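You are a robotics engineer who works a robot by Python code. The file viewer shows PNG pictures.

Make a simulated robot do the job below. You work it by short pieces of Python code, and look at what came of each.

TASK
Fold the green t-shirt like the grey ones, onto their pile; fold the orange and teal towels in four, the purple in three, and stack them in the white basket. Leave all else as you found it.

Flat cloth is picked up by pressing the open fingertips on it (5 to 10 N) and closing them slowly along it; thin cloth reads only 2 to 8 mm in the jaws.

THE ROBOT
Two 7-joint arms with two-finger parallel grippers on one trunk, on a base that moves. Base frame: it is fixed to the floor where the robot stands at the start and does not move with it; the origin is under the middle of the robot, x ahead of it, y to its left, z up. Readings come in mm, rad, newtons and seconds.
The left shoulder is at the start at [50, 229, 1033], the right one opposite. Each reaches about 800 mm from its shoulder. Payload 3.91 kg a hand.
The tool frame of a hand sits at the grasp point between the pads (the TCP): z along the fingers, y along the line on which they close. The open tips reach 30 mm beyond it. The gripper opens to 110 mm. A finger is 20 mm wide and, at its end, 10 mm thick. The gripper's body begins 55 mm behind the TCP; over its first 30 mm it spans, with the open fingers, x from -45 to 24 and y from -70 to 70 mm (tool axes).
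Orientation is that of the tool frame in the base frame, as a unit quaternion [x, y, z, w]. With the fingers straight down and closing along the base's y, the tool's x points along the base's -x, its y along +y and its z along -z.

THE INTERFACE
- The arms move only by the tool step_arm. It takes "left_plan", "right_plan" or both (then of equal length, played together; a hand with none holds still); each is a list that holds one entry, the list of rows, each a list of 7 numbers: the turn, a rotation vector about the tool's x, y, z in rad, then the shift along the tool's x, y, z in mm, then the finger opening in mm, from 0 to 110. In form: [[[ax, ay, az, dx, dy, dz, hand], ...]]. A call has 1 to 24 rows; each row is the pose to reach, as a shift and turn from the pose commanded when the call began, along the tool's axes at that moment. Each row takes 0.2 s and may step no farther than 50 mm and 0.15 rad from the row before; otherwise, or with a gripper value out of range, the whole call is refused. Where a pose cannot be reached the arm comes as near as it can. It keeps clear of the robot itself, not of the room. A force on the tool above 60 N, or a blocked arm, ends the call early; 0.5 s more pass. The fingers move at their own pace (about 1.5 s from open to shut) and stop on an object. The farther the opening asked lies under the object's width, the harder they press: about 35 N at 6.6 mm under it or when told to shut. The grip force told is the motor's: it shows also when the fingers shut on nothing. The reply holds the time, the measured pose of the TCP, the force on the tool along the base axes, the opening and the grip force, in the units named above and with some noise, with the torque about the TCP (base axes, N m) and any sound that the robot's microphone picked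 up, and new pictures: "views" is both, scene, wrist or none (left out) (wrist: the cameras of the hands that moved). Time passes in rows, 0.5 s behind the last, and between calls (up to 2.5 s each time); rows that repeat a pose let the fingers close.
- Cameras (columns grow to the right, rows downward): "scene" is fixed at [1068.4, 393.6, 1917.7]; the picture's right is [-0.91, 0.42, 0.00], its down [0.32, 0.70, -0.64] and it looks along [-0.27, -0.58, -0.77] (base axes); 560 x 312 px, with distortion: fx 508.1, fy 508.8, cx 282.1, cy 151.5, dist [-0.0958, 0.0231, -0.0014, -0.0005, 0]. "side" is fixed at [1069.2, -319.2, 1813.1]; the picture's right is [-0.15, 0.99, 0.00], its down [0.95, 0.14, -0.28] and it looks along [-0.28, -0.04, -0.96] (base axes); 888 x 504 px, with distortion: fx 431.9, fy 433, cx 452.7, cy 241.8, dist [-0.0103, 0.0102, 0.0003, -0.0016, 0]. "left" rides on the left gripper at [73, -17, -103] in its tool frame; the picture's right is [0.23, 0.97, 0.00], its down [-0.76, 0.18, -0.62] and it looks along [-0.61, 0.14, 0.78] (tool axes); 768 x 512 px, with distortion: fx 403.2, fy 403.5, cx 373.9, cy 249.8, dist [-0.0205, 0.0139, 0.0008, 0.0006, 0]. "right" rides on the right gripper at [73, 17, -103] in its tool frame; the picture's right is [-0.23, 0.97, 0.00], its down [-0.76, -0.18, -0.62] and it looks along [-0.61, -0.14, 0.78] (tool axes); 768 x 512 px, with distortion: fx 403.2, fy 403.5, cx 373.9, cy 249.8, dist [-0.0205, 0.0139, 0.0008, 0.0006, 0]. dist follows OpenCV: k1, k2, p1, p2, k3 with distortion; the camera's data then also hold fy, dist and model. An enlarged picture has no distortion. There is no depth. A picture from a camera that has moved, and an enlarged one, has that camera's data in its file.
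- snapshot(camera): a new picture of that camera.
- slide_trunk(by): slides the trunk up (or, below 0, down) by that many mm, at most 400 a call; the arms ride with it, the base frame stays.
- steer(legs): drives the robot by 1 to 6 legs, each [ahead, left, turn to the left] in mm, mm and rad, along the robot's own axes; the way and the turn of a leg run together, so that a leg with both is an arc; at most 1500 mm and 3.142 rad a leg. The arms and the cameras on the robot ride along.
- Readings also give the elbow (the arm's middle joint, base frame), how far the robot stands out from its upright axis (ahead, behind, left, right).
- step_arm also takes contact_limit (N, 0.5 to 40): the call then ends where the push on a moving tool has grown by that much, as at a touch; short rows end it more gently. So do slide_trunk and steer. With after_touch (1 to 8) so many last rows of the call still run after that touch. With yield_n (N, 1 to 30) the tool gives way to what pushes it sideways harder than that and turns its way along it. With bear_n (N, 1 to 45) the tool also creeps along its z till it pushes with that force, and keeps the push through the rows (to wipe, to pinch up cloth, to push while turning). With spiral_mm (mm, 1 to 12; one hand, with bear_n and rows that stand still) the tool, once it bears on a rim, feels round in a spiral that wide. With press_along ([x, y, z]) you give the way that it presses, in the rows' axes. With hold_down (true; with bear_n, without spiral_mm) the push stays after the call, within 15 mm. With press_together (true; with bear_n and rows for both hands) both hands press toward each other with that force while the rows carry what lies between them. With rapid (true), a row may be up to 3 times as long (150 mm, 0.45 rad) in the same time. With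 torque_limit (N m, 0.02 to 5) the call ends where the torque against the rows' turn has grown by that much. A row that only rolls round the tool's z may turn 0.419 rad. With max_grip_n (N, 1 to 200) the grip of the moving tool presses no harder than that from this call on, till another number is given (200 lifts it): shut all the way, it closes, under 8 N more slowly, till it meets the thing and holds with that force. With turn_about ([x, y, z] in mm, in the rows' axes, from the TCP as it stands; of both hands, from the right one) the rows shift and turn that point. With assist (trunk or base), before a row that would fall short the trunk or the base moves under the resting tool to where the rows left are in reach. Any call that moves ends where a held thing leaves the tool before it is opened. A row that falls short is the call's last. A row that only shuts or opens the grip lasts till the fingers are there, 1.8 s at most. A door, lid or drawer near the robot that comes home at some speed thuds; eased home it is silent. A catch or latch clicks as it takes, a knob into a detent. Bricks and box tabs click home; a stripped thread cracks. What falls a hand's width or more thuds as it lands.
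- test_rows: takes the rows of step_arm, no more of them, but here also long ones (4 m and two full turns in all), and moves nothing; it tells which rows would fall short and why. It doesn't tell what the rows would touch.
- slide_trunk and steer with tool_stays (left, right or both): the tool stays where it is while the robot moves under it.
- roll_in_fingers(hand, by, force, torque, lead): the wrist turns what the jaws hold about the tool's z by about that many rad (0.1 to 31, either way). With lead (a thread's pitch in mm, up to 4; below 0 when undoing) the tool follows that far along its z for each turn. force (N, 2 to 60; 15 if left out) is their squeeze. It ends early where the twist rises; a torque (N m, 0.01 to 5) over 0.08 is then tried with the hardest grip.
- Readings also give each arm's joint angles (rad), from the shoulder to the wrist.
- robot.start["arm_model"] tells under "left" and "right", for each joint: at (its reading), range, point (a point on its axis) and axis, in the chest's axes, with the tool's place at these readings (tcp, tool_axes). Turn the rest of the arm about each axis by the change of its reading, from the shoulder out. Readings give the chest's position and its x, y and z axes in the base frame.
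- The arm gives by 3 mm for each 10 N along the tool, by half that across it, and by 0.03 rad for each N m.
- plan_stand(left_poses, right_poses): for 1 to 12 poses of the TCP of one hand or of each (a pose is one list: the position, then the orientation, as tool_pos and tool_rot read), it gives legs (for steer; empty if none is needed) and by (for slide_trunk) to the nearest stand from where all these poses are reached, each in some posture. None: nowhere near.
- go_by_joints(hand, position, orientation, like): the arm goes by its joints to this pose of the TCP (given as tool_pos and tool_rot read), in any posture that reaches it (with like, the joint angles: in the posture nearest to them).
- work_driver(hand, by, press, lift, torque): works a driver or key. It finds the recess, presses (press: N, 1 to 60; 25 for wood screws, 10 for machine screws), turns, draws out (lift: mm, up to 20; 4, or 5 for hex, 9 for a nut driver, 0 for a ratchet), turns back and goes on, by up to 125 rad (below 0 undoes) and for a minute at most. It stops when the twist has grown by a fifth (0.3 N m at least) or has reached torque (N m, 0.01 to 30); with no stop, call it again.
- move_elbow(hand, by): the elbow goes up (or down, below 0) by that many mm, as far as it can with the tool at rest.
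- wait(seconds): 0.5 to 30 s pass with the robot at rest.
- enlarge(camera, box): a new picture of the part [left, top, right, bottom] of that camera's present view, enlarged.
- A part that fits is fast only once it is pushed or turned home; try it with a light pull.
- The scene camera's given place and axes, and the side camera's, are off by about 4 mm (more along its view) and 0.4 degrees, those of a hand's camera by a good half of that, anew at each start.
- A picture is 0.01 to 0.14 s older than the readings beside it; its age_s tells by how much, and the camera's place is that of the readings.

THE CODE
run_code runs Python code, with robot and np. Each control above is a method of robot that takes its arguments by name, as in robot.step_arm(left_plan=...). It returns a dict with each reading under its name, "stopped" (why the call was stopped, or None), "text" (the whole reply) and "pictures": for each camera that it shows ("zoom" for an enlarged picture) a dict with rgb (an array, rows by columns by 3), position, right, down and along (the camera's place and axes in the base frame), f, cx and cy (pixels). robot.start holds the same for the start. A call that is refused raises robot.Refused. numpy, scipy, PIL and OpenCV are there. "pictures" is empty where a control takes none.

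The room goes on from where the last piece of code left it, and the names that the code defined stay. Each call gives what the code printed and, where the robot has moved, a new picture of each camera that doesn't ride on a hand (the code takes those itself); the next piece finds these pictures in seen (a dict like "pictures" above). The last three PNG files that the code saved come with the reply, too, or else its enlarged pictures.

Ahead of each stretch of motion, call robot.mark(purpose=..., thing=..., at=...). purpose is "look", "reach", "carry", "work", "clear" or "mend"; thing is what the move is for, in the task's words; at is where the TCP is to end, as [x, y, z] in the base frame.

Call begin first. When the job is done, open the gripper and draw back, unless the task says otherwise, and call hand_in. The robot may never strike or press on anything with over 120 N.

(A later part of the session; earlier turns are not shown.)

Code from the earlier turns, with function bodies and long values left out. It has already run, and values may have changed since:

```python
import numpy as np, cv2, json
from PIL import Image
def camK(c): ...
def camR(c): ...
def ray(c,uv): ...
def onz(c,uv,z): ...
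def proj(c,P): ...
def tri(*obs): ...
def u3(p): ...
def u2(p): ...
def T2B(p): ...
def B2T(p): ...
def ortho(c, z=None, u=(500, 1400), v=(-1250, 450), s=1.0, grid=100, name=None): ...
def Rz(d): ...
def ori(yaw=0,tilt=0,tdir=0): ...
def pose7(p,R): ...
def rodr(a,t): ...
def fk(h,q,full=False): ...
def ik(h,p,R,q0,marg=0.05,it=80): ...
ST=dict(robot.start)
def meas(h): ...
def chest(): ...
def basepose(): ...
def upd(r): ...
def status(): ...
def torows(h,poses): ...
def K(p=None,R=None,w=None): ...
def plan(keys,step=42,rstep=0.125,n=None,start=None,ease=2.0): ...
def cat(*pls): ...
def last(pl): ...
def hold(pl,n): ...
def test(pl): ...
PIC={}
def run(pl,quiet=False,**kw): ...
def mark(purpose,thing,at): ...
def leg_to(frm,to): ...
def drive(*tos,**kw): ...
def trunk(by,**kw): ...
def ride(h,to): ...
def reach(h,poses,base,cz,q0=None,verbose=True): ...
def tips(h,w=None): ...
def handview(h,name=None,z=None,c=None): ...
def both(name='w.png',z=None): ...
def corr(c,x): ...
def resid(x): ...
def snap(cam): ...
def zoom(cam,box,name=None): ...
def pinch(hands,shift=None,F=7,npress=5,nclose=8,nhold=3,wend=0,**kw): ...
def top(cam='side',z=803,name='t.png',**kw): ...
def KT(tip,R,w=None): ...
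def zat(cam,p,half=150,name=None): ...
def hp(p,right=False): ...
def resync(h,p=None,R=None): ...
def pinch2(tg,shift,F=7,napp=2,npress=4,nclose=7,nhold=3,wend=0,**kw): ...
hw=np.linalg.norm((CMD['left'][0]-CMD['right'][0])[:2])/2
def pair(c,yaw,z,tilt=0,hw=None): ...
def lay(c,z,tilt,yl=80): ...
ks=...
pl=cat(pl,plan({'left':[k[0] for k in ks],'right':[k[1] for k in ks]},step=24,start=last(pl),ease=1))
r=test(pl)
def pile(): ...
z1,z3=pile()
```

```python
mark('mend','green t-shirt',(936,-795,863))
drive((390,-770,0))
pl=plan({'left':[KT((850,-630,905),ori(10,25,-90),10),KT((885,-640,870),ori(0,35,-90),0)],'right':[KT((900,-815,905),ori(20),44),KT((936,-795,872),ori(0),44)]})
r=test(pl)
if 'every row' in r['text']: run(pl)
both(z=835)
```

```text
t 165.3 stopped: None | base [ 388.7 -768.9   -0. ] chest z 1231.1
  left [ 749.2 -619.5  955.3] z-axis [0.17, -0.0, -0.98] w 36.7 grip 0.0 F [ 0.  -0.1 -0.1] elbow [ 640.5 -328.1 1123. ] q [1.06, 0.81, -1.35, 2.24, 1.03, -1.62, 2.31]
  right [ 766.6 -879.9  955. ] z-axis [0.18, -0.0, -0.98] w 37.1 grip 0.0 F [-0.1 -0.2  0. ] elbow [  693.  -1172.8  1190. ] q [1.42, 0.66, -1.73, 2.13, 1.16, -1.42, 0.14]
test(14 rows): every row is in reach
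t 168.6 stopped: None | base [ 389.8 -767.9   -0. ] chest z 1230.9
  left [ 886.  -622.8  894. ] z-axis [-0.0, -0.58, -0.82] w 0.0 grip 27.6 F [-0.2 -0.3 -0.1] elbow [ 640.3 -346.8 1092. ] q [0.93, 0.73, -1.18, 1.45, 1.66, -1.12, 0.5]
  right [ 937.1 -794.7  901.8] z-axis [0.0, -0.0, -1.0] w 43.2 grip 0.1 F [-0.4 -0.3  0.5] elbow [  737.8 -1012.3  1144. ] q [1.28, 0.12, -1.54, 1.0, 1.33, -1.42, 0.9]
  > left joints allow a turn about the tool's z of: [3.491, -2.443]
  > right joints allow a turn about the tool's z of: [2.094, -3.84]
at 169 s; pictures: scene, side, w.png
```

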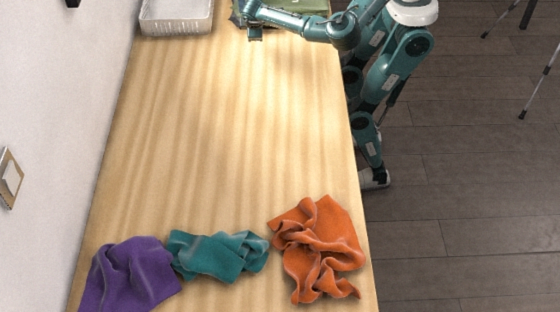

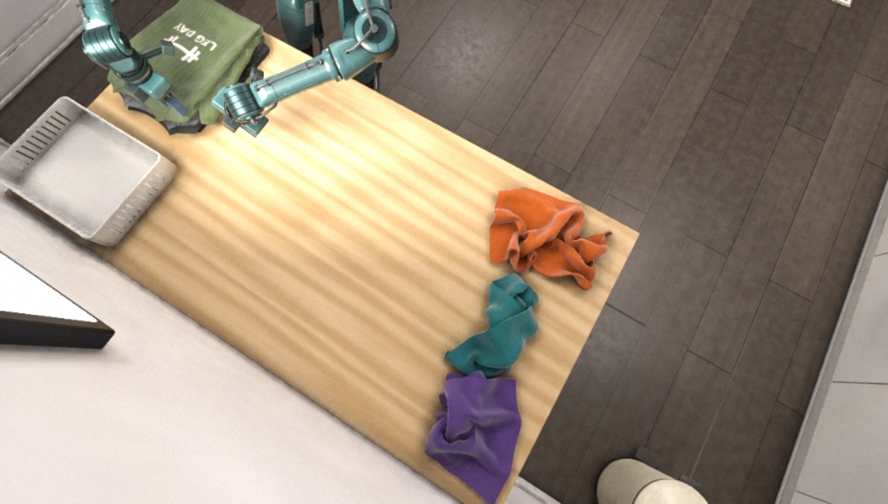

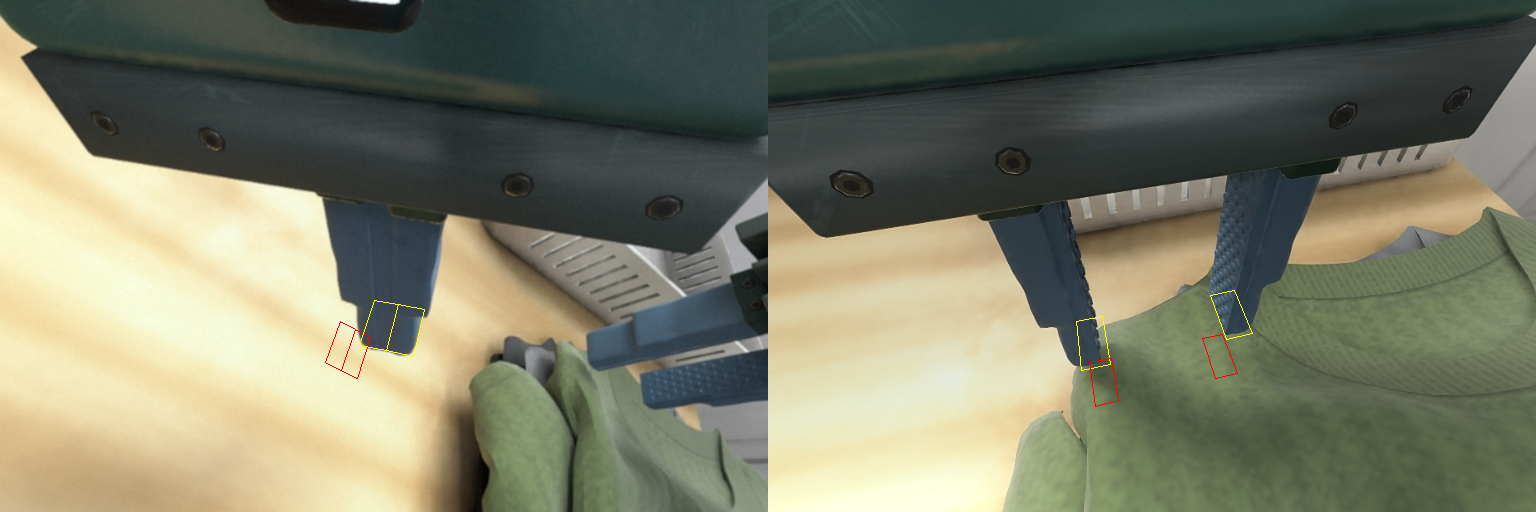

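```python
cl,cr=PIC['left'],PIC['right']
for z in (835,845,855): print(z,B2T(onz(cr,np.array([hp((1073,400),1),hp((1061,411),1),hp((1086,445),1),hp((1010,470),1),hp((1100,335),1),hp((1488,208),1)]),z)).round().tolist())
print(tri((cr,hp((1488,208),1)),(cl,hp((718,431)))), B2T(tri((cr,hp((1488,208),1)),(cl,hp((718,431))))[0]),B2T(tri((cr,hp((1488,208),1)),(z1,(204,310)))[0]))
print(B2T(tri((cr,hp((1086,445),1)),(cl,hp((549,391))))[0]))
zoom('left',[100,0,330,200],'a.png');
```

```text
835 [[932.0, -755.0, 835.0], [928.0, -749.0, 835.0], [912.0, -758.0, 835.0], [910.0, -728.0, 835.0], [960.0, -770.0, 835.0], [992.0, -1012.0, 835.0]]
845 [[928.0, -756.0, 845.0], [924.0, -751.0, 845.0], [910.0, -759.0, 845.0], [907.0, -731.0, 845.0], [954.0, -770.0, 845.0], [984.0, -998.0, 845.0]]
855 [[924.0, -757.0, 855.0], [921.0, -752.0, 855.0], [907.0, -760.0, 855.0], [905.0, -734.0, 855.0], [949.0, -771.0, 855.0], [977.0, -984.0, 855.0]]
(array([  523.4, -1323.5,   827.6]), [4.6, 4.6]) [  991.8 -1020.7   827.6] [ 978.8 -986.6  851.5]
[ 911.4 -758.4  846.1]
at 169 s; pictures: a.png
```

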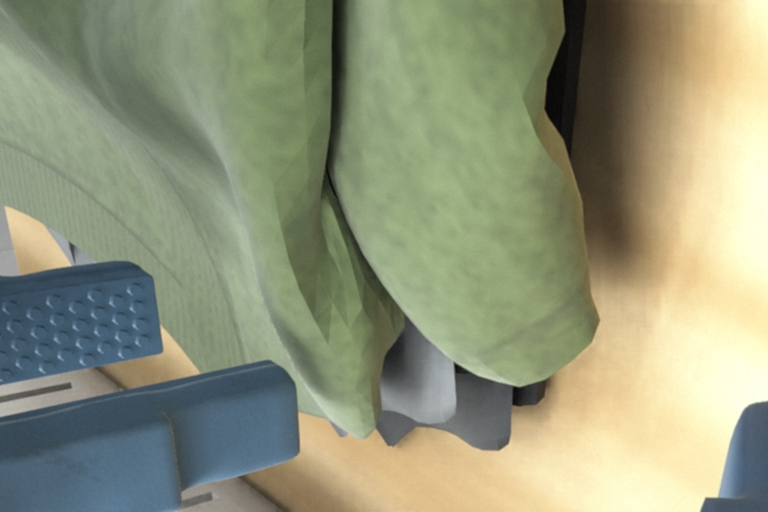

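```python
pl=plan({'right':[KT((938,-779,862),ori(0),44),KT((938,-778,840),ori(0),44)]},step=14,ease=1)
pl=hold(cat(pl,plan({'right':[KT((938,-788,840),ori(0),0)]},start=last(pl),n=5,ease=.01)),3)
run(pl,max_grip_n=14)
if ST['right_width']>1.5:
    pl=plan({'right':[KT((936,-796,870),ori(0,8,90)),KT((930,-820,905),ori(0,22,90))]},step=18)
    r=test(pl)
    if 'every row' in r['text']: run(pl)
both(z=835);z3=zoom('scene',[215,0,340,50]);Image.fromarray(z3['rgb']).resize((1120,624),Image.LANCZOS).save('a.png')
```

```text
t 171.7 stopped: None | base [ 389.1 -768.    -0. ] chest z 1230.5
  left [ 885.6 -622.6  894.3] z-axis [-0.0, -0.58, -0.82] w 0.0 grip 27.3 F [-0.  -0.2 -0.2] elbow [ 641.5 -344.7 1096. ] q [0.95, 0.74, -1.21, 1.45, 1.67, -1.1, 0.5]
  right [ 939.7 -789.1  872.4] z-axis [0.0, -0.01, -1.0] w 4.2 grip 20.0 F [ 0.8 -2.1  6.9] elbow [ 733.8 -995.4 1132.2] q [1.25, 0.06, -1.58, 0.89, 1.32, -1.36, 0.87]
  > right joints allow a turn about the tool's z of: [2.094, -3.84]
test(7 rows): every row is in reach
t 173.5 stopped: None | base [ 389.5 -767.9   -0. ] chest z 1230.5
  left [ 885.8 -622.5  894. ] z-axis [-0.0, -0.58, -0.82] w 0.0 grip 27.2 F [-0.2 -0.2 -0.1] elbow [ 641.5 -344.7 1096. ] q [0.95, 0.74, -1.21, 1.45, 1.67, -1.1, 0.5]
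  right [ 929.6 -830.6  930.2] z-axis [-0.0, 0.38, -0.92] w 4.1 grip 13.4 F [-0.4  0.3  0.2] elbow [  711.2 -1107.7  1127. ] q [1.19, 0.43, -1.35, 1.27, 1.51, -1.25, 0.76]
  > right joints allow a turn about the tool's z of: [2.269, -3.665]
at 174 s; pictures: scene, side, w.png, a.png
```

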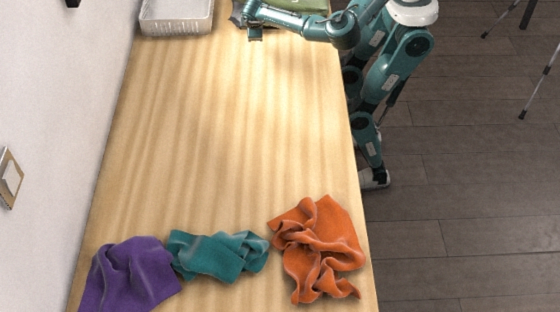

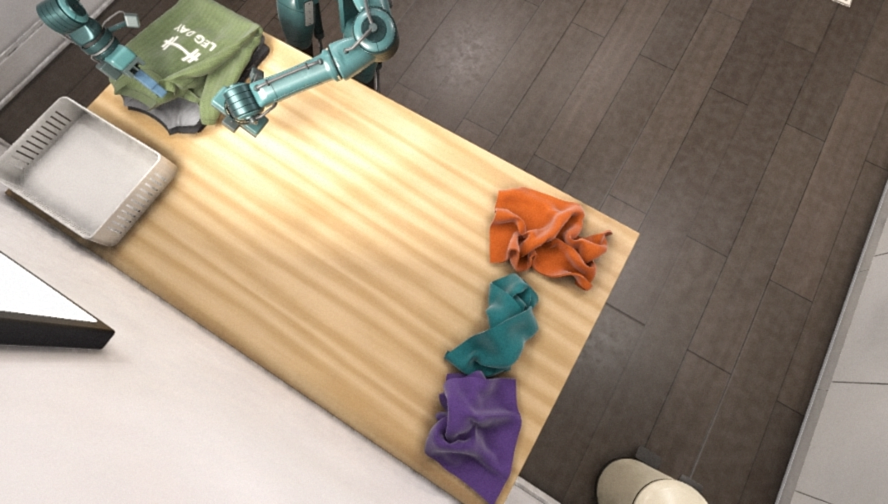

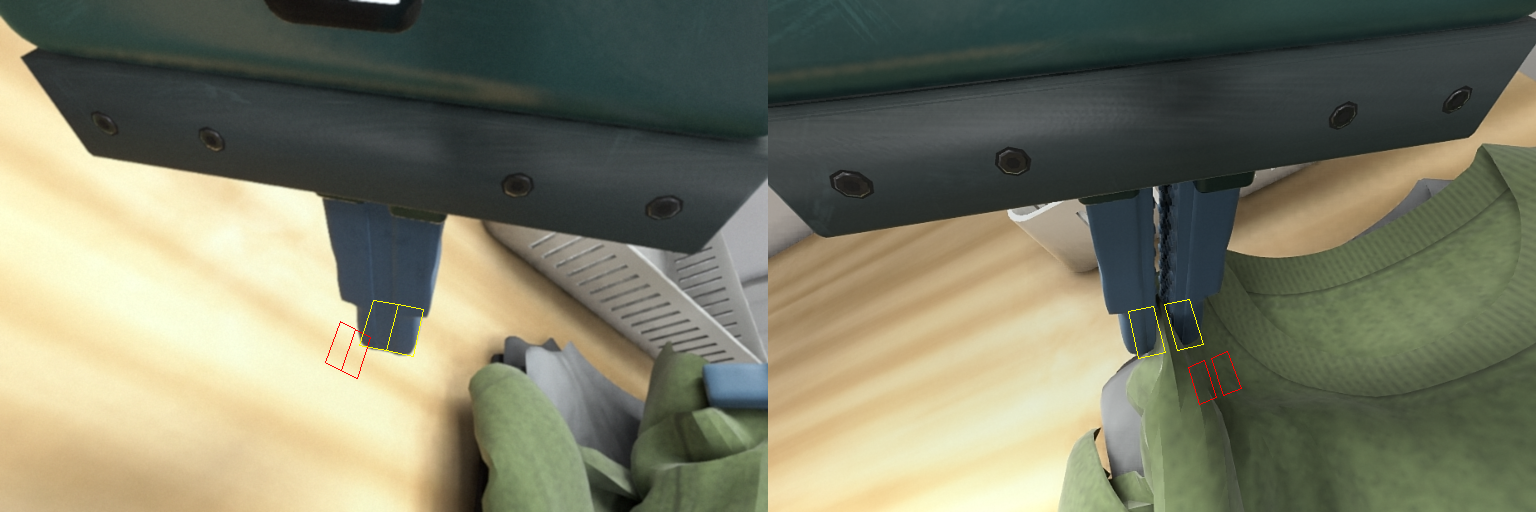

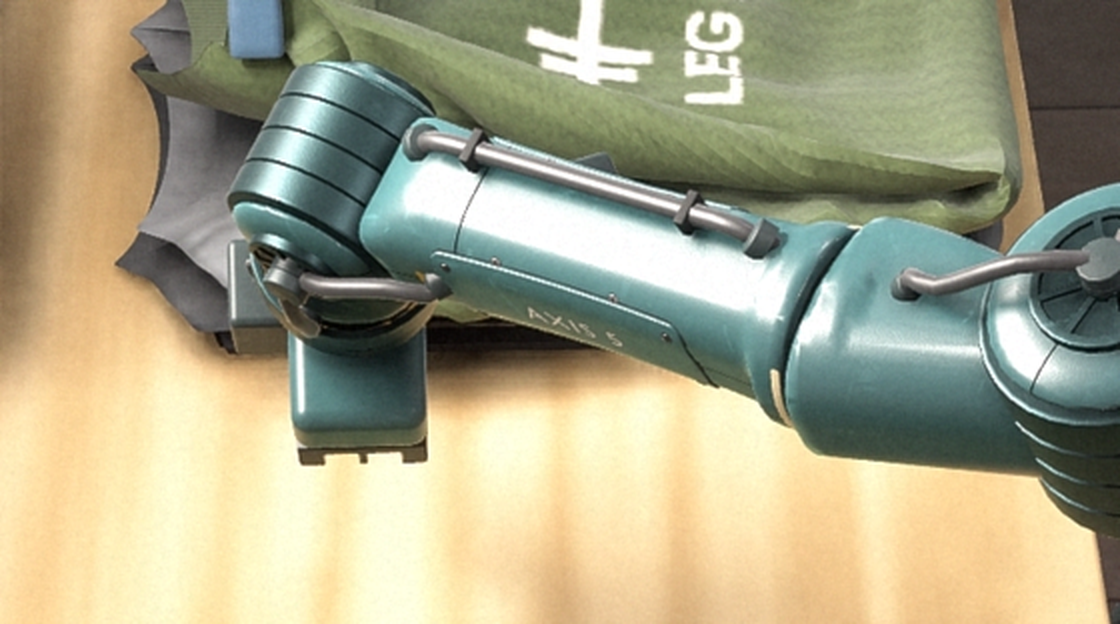

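```python
mark('mend','green t-shirt',(885,-760,878))
Rl=ori(0,35,-90)
pl=plan({'left':[KT((885,-698,830),Rl),KT((885,-735,838),Rl),KT((885,-756,850),Rl),KT((885,-776,853),Rl)]},step=16)
r=test(pl)
if 'every row' in r['text']: run(pl,contact_limit=6)
both(z=840)
```

```text
test(12 rows): every row is in reach
t 180.8 stopped: None | base [ 389.5 -767.9   -0. ] chest z 1230.5
  left [ 886.  -758.2  877.2] z-axis [-0.0, -0.57, -0.82] w 0.0 grip 27.4 F [-0.1  0.1 -0.2] elbow [ 684.7 -429.8 1074. ] q [0.98, 0.42, -1.3, 1.35, 1.49, -1.01, 0.74]
  right [ 929.6 -830.2  930. ] z-axis [-0.01, 0.38, -0.92] w 4.1 grip 14.3 F [-0.4  0.   0.4] elbow [  710.9 -1106.8  1127. ] q [1.19, 0.42, -1.35, 1.26, 1.51, -1.25, 0.76]
  > left joints allow a turn about the tool's z of: [3.665, -2.269]
at 181 s; pictures: scene, side, w.png
```

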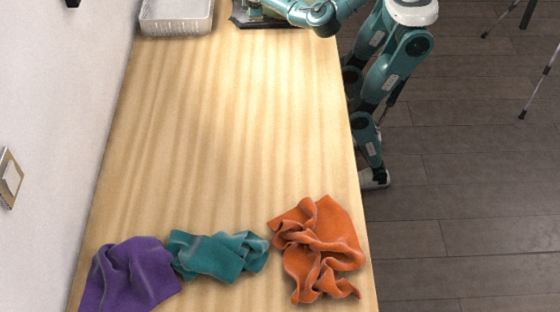

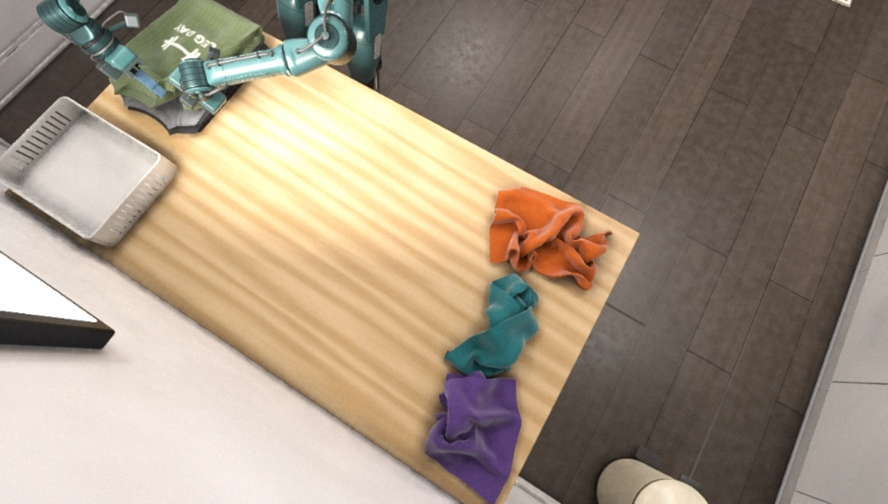

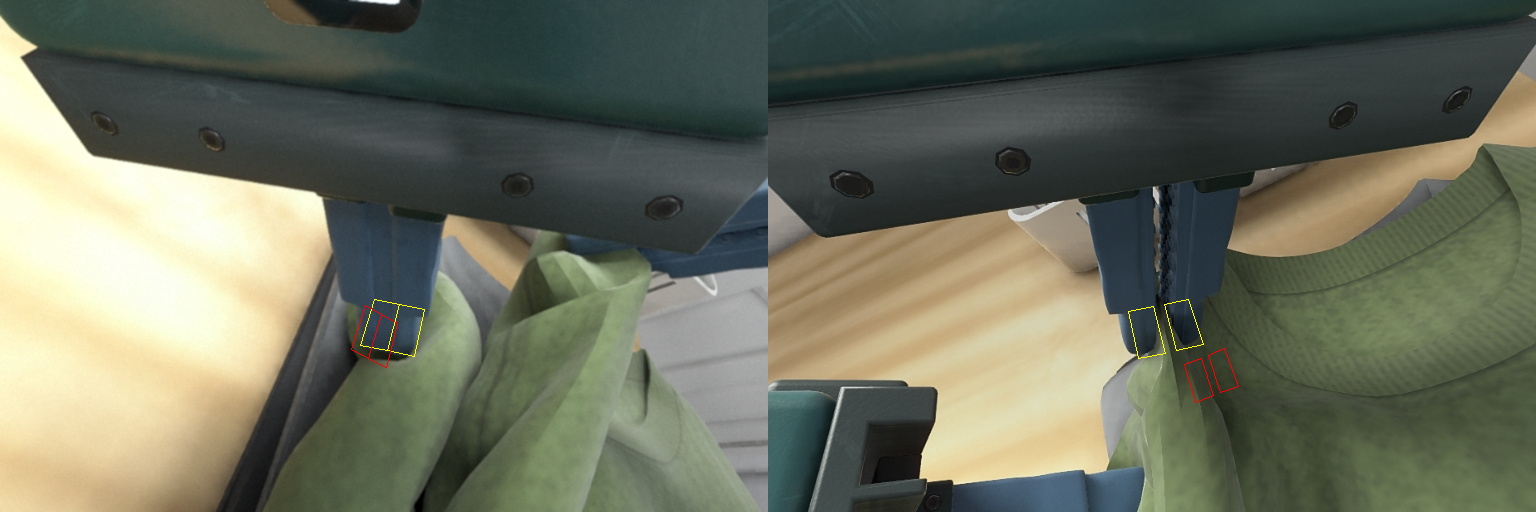

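```python
pl=plan({'left':[KT((885,-780,854),Rl),KT((885,-776,856),Rl),KT((885,-720,862),Rl),KT((880,-670,880),Rl),KT((860,-600,905),ori(0,20,-90),20),KT((830,-540,930),ori(0,10,-90),30)],
         'right':[KT((933,-808,892),ori(0,18,90)),KT((937,-796,872),ori(0,12,90)),KT((938,-790,853),ori(0,6,90)),KT((938,-785,853),ori(0,6,90),26),KT((938,-745,857),ori(0,6,90),30),KT((900,-700,930),ori(0,4,90),40)]},step=30)
r=test(pl)
if 'every row' in r['text']: run(pl,max_grip_n=200)
both(z=850);z3=zoom('scene',[215,0,340,50]);Image.fromarray(z3['rgb']).resize((1120,624),Image.LANCZOS).save('a.png');z1=zoom('side',[70,0,300,150],'b.png')
```

```text
test(13 rows): every row is in reach
t 183.9 stopped: None | base [ 389.8 -768.    -0. ] chest z 1231.0
  left [ 830.7 -534.2  958.1] z-axis [-0.0, -0.17, -0.98] w 29.6 grip 0.0 F [ 0.1 -0.1  0.1] elbow [ 613.5 -292.7 1155. ] q [1.13, 0.98, -1.28, 1.84, 1.44, -1.43, 0.83]
  right [ 900.4 -702.8  960.6] z-axis [-0.0, 0.08, -1.0] w 39.8 grip 0.1 F [-0.1 -0.4  0.3] elbow [ 742.6 -972.1 1168. ] q [1.36, -0.01, -1.51, 1.07, 1.39, -1.46, 1.07]
  > left joints allow a turn about the tool's z of: [3.84, -2.094]
  > right joints allow a turn about the tool's z of: [1.92, -4.014]
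at 184 s; pictures: scene, side, w.png, a.png, b.png
```

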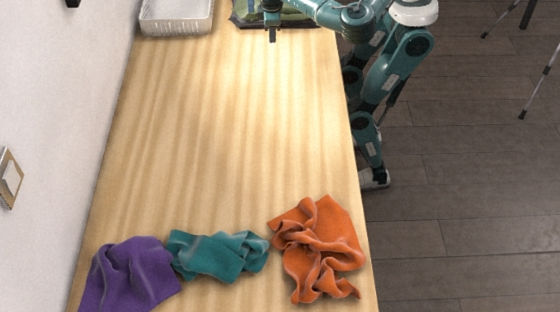

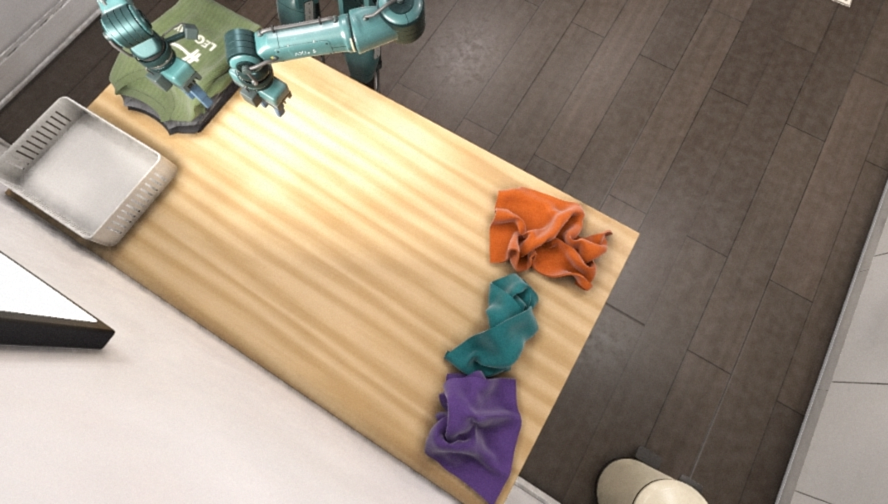

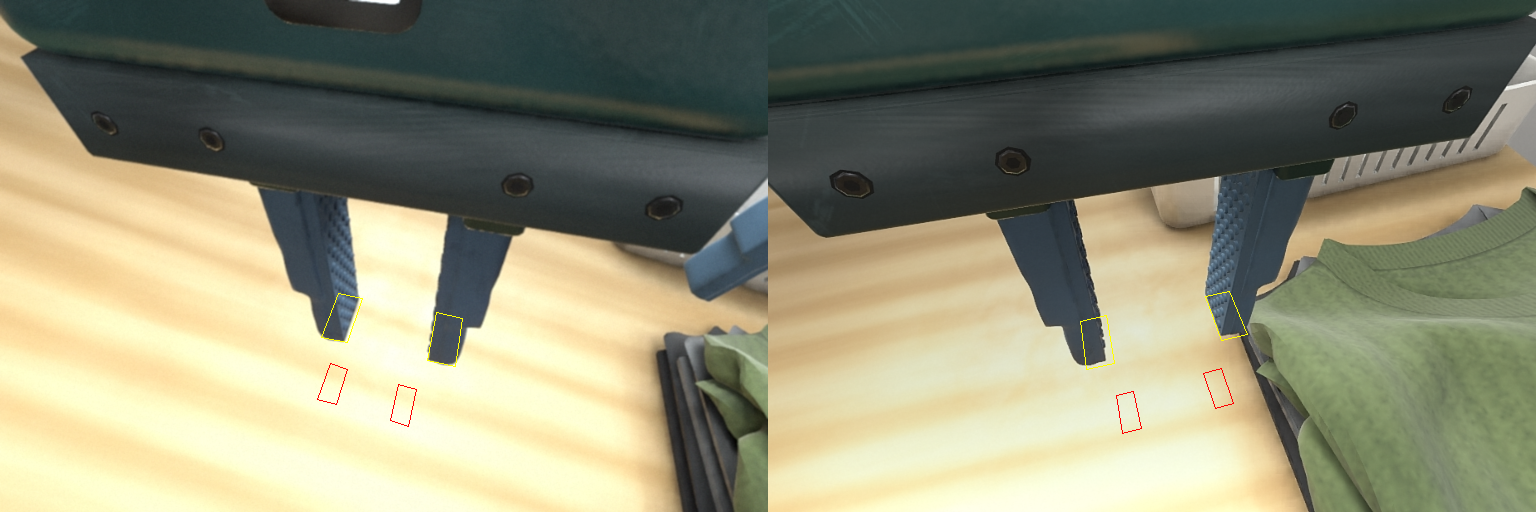

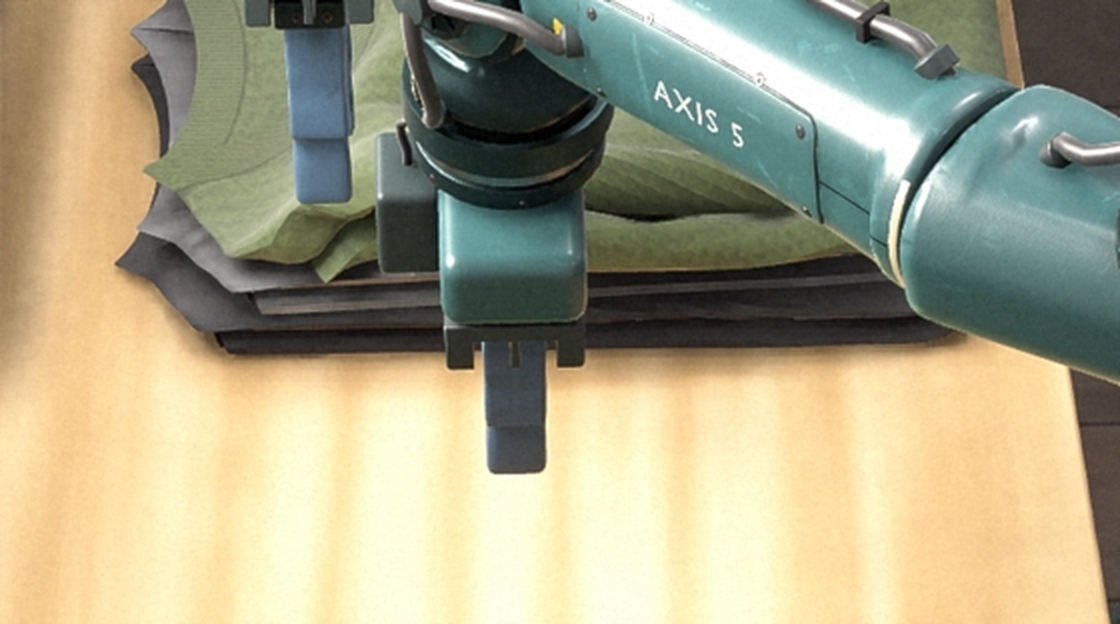

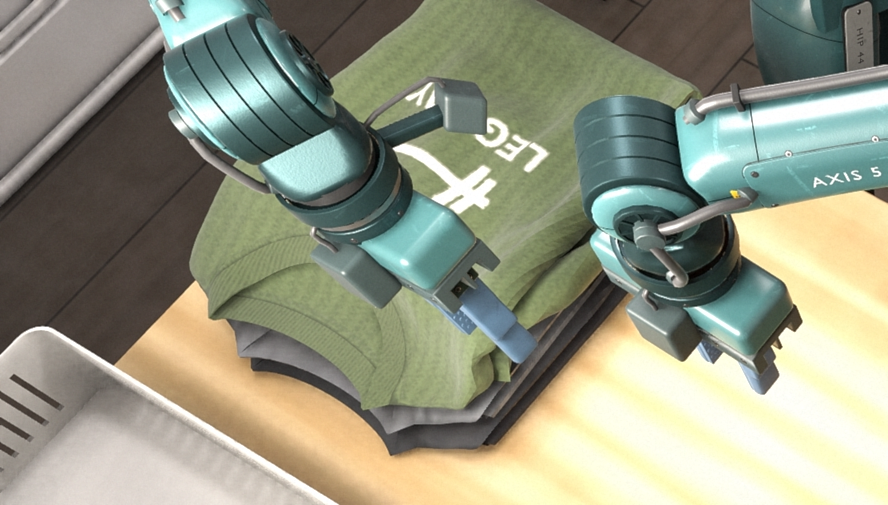

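```python
zo1=zat('side',(740,150,820),290,'a.png');zo2=zat('scene',(740,150,820),270);Image.fromarray(zo2['rgb']).resize((1120,624),Image.LANCZOS).save('b.png')
ortho(zo1,z=812,u=(590,890),v=(-30,340),s=2.6,grid=50,name='t.png');
```

```text
at 184 s; pictures: a.png, b.png, t.png
```

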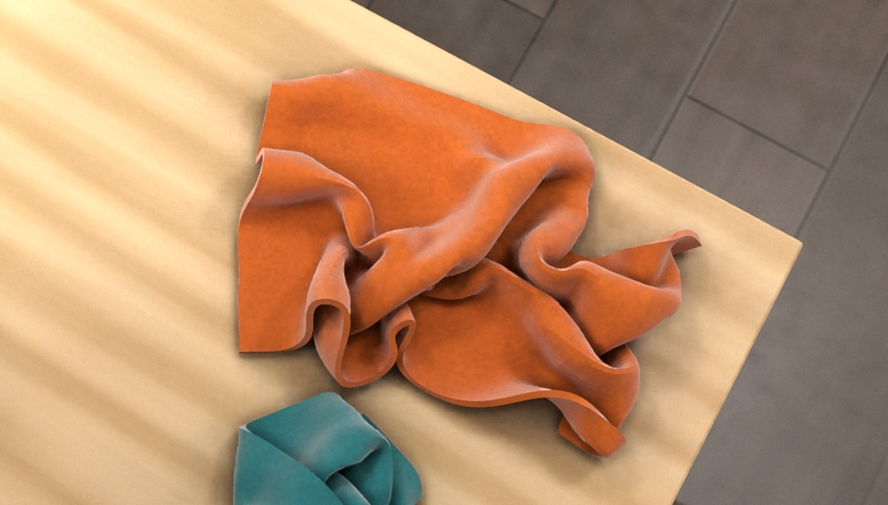

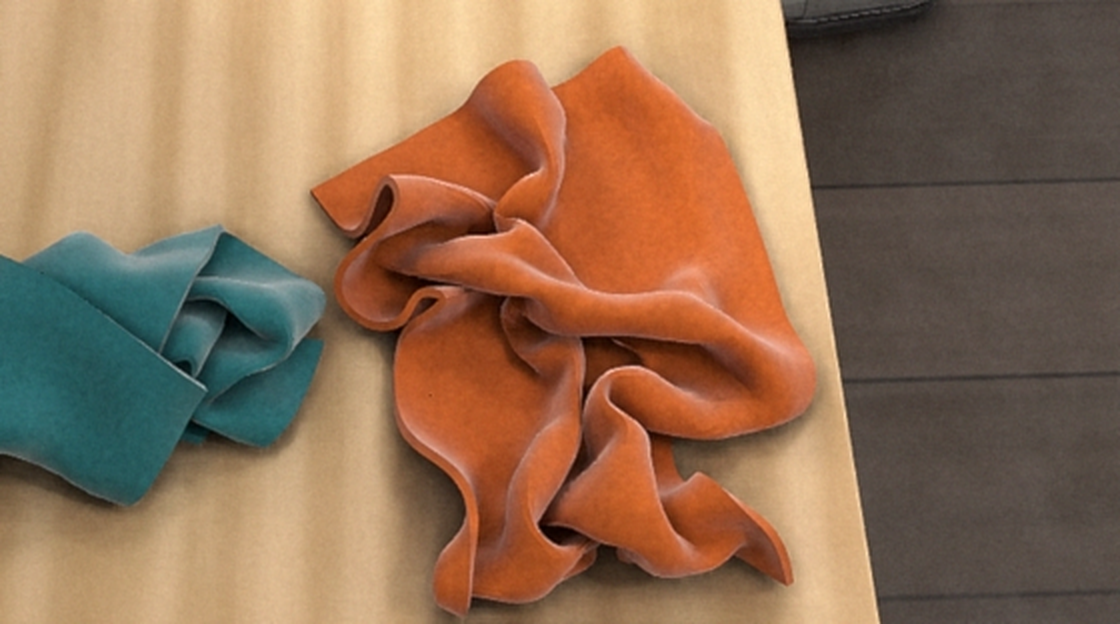

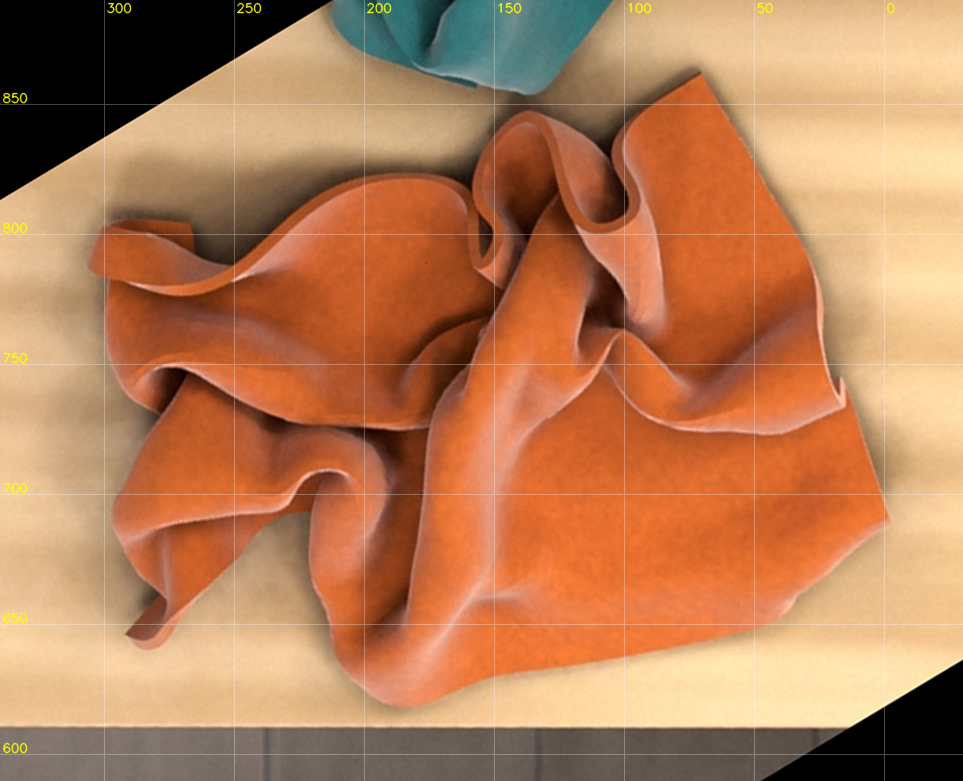

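```python
for nm,a,b in [('A',(311,191),(239,351)),('C',(790,583),(701,244)),('Dtop',(465,614),(604,456)),('Dridge',(470,490),(550,392)),('B',(620,47),(273,83))]:
    P,e=tri((zo2,(a[0]/2,a[1]/2)),(zo1,b));print(nm,B2T(P),e)
mark('reach','orange towel',(841,72,834))
drive((310,130,0))
z1,z3=pile()
```

```text
A [859.2  69.8 804.1] [0.4, 0.4]
C [645.3 291.  813.3] [1.0, 1.0]
Dtop [796.  298.6 804.4] [4.7, 4.7]
Dridge [788.5 249.  830. ] [1.1, 1.1]
B [696.1   0.6 825.7] [0.2, 0.2]
t 192.2 stopped: None | base [305.1 123.7   0.7] chest z 1231.0
  left [743.5 362.7 958.3] z-axis [0.0, -0.17, -0.98] w 29.6 grip 0.1 F [ 0.   0.  -0.2] elbow [ 524.1  601.5 1155.1] q [1.13, 0.97, -1.28, 1.84, 1.44, -1.43, 0.82]
  right [814.9 195.1 960.5] z-axis [-0.0, 0.08, -1.0] w 39.8 grip 0.0 F [-0.4 -0.1  0.3] elbow [ 660.9  -75.6 1167.1] q [1.36, -0.02, -1.51, 1.07, 1.39, -1.46, 1.07]
at 192 s; pictures: scene, side, b.png, t.png, a.png
```

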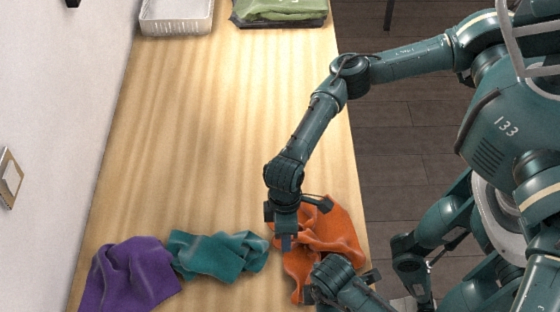

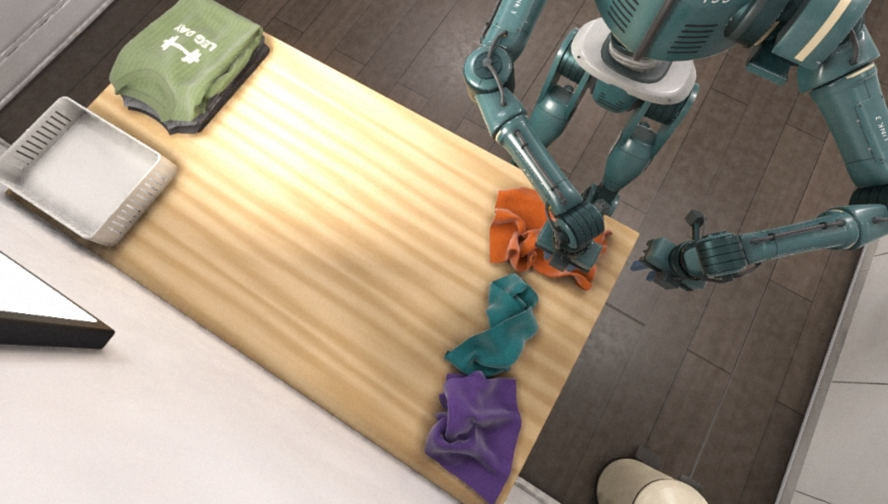

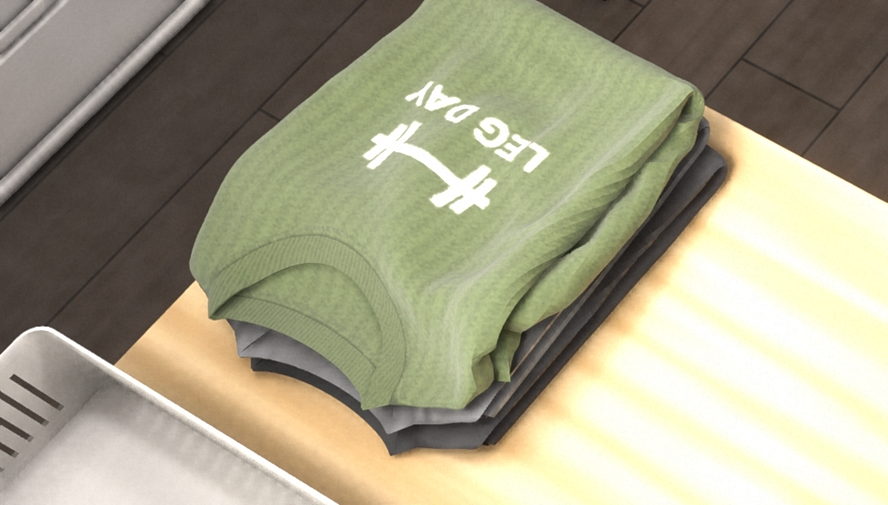

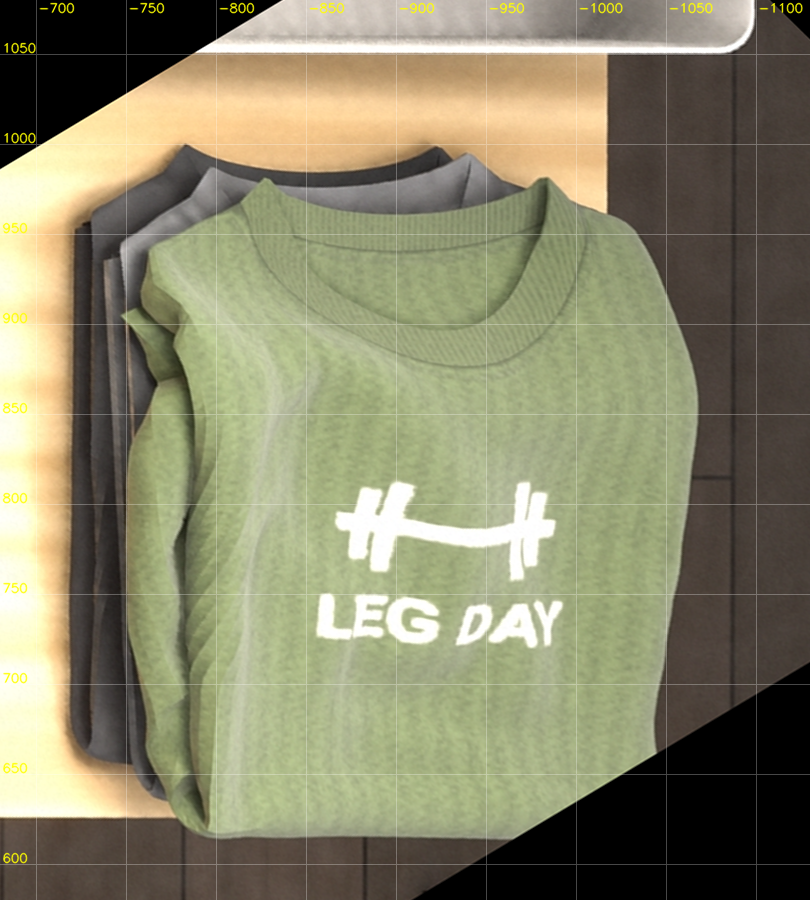

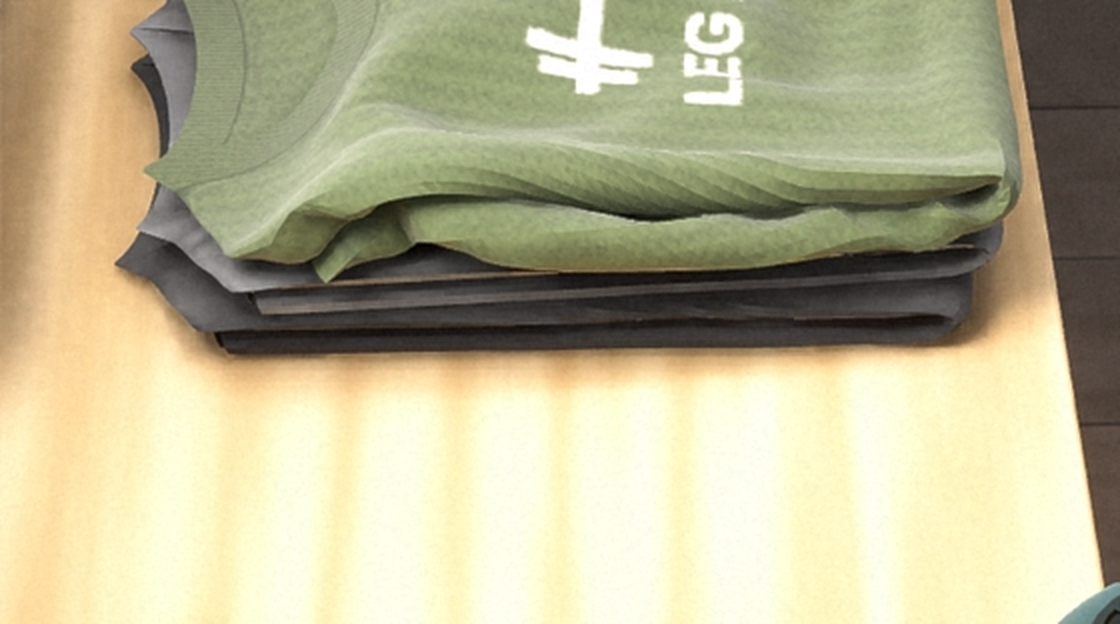

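```python
RA=ori(120,5,210)
pl=plan({'left':[KT((795,300,900),ori(-60),44),KT((805,285,868),ori(-90),44)],'right':[KT((838,95,900),ori(80),38),KT((839,71,850),RA,38)]},rstep=0.135)
r=test(pl)
if 'every row' in r['text']: run(pl)
both(z=805);zd1=zat('side',(790,280,815),130,'a.png');zd2=zat('scene',(790,280,815),110,'b.png')
```

```text
test(18 rows): every row is in reach
t 196.2 stopped: None | base [305.1 123.9   0.7] chest z 1230.5
  left [805.1 285.6 898.2] z-axis [0.0, -0.0, -1.0] w 43.5 grip 0.0 F [0.1 0.  0.1] elbow [ 605.9  506.8 1137. ] q [1.22, 0.57, -1.49, 1.47, 1.28, -1.42, -0.66]
  right [840.9  72.4 879.8] z-axis [-0.07, -0.04, -1.0] w 39.8 grip 0.1 F [-0.4 -0.2  0.5] elbow [ 654.9 -131.6 1145.1] q [1.29, 0.16, -1.64, 1.0, 1.43, -1.41, -1.22]
  > left joints allow a turn about the tool's z of: [2.269, -4.712]
  > right joints allow a turn about the tool's z of: [4.189, -1.745]
at 196 s; pictures: scene, side, w.png, a.png, b.png
```

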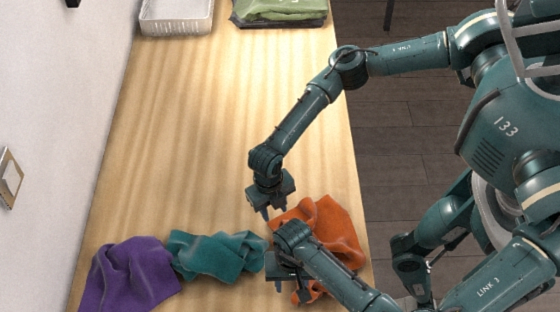

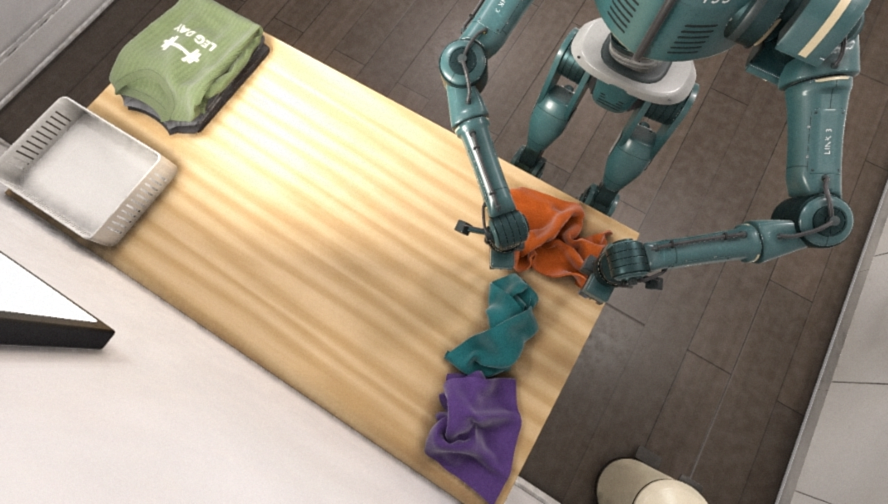

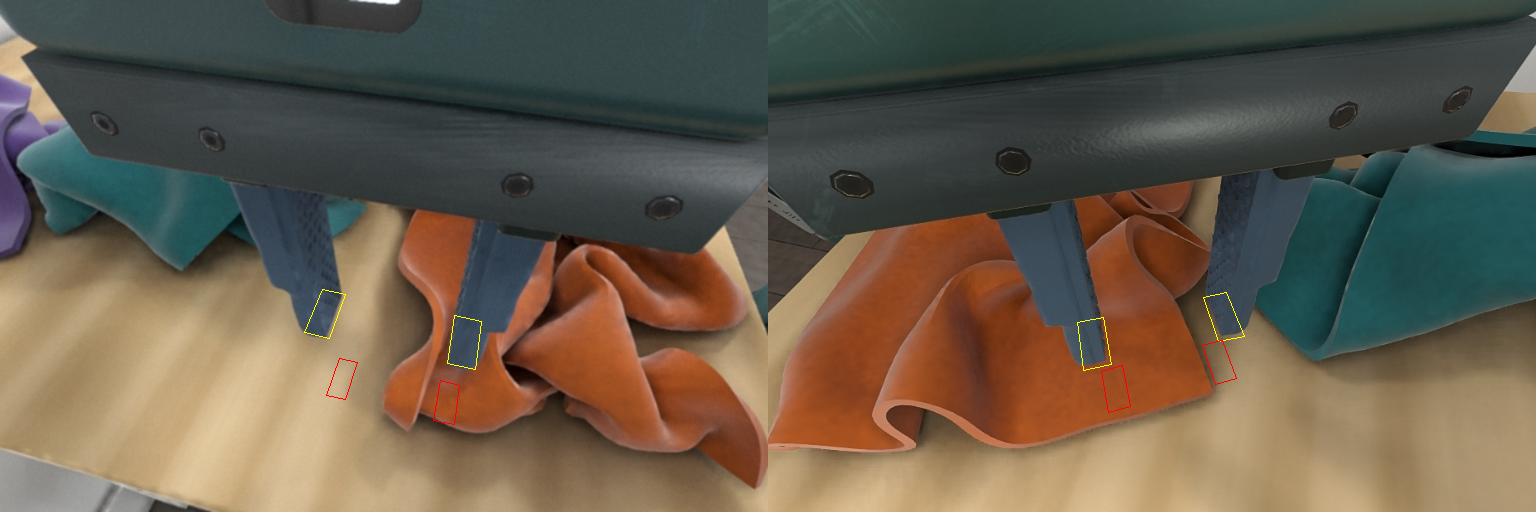

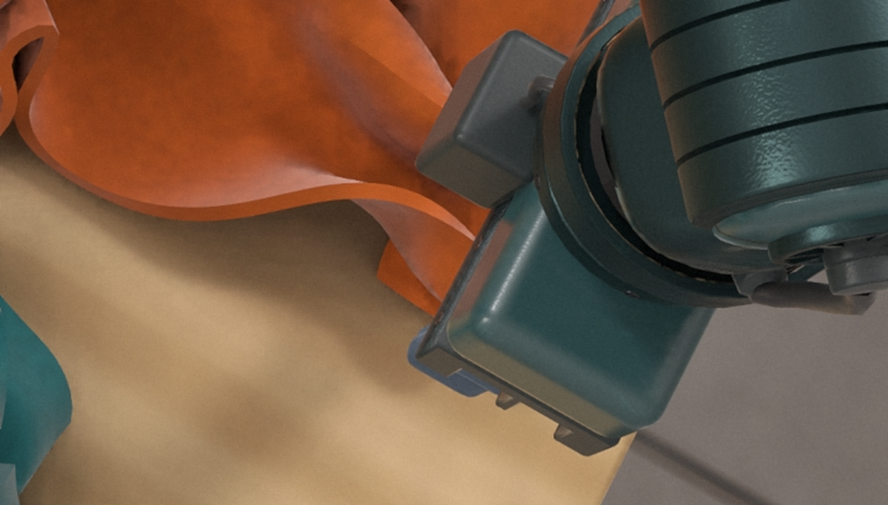

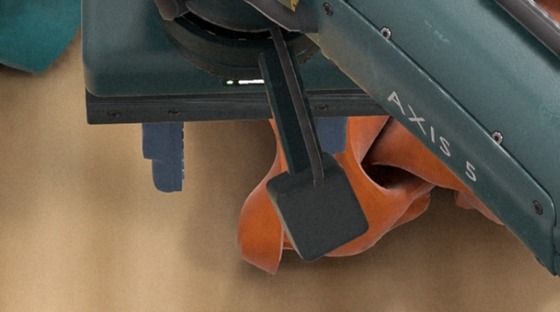

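```python
zoom('right',[560,20,768,260],'a.png')
mark('reach','orange towel',(841,77,834))
drive((325,0,-12))
RA=ori(-150,5,120); RB=ori(20,20,110)
pl=plan({'left':[KT((860,150,890),ori(-125),36),KT((841,77,842),RA,32)],'right':[KT((760,-45,880),ori(60,8,110),44),KT((708,8,852),RB,44)]},rstep=0.135)
r=test(pl)
if 'every row' in r['text']: run(pl)
both(z=805)
```

```text
t 198.3 stopped: None | base [324.1  -2.6 -12.3] chest z 1230.6
  left [847.5  43.  898.3] z-axis [0.0, -0.0, -1.0] w 43.5 grip 0.0 F [0.1 0.1 0.2] elbow [ 703.4  303.4 1137.2] q [1.22, 0.57, -1.49, 1.47, 1.28, -1.42, -0.66]
  right [ 834.7 -172.7  880.1] z-axis [-0.08, -0.03, -1.0] w 39.8 grip 0.1 F [-0.5 -0.1  0.3] elbow [ 607.4 -330.  1145.1] q [1.29, 0.16, -1.64, 1.0, 1.43, -1.41, -1.21]
test(14 rows): every row is in reach
t 201.6 stopped: None | base [324.2  -2.6 -12.3] chest z 1231.1
  left [842.2  74.5 871.7] z-axis [-0.04, 0.07, -1.0] w 31.6 grip 0.0 F [0.2 0.2 0. ] elbow [ 700.6  310.1 1135.8] q [1.21, 0.59, -1.57, 1.44, 1.3, -1.42, -1.52]
  right [711.8  -1.1 879. ] z-axis [-0.11, 0.32, -0.94] w 42.8 grip 0.1 F [0.  0.  0.4] elbow [ 585.5 -321.6 1085. ] q [1.08, 0.15, -1.51, 1.48, 1.34, -1.28, 0.72]
  > left joints allow a turn about the tool's z of: [1.396, -5.585]
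  > right joints allow a turn about the tool's z of: [2.618, -3.665]
at 202 s; pictures: scene, side, a.png, w.png
```

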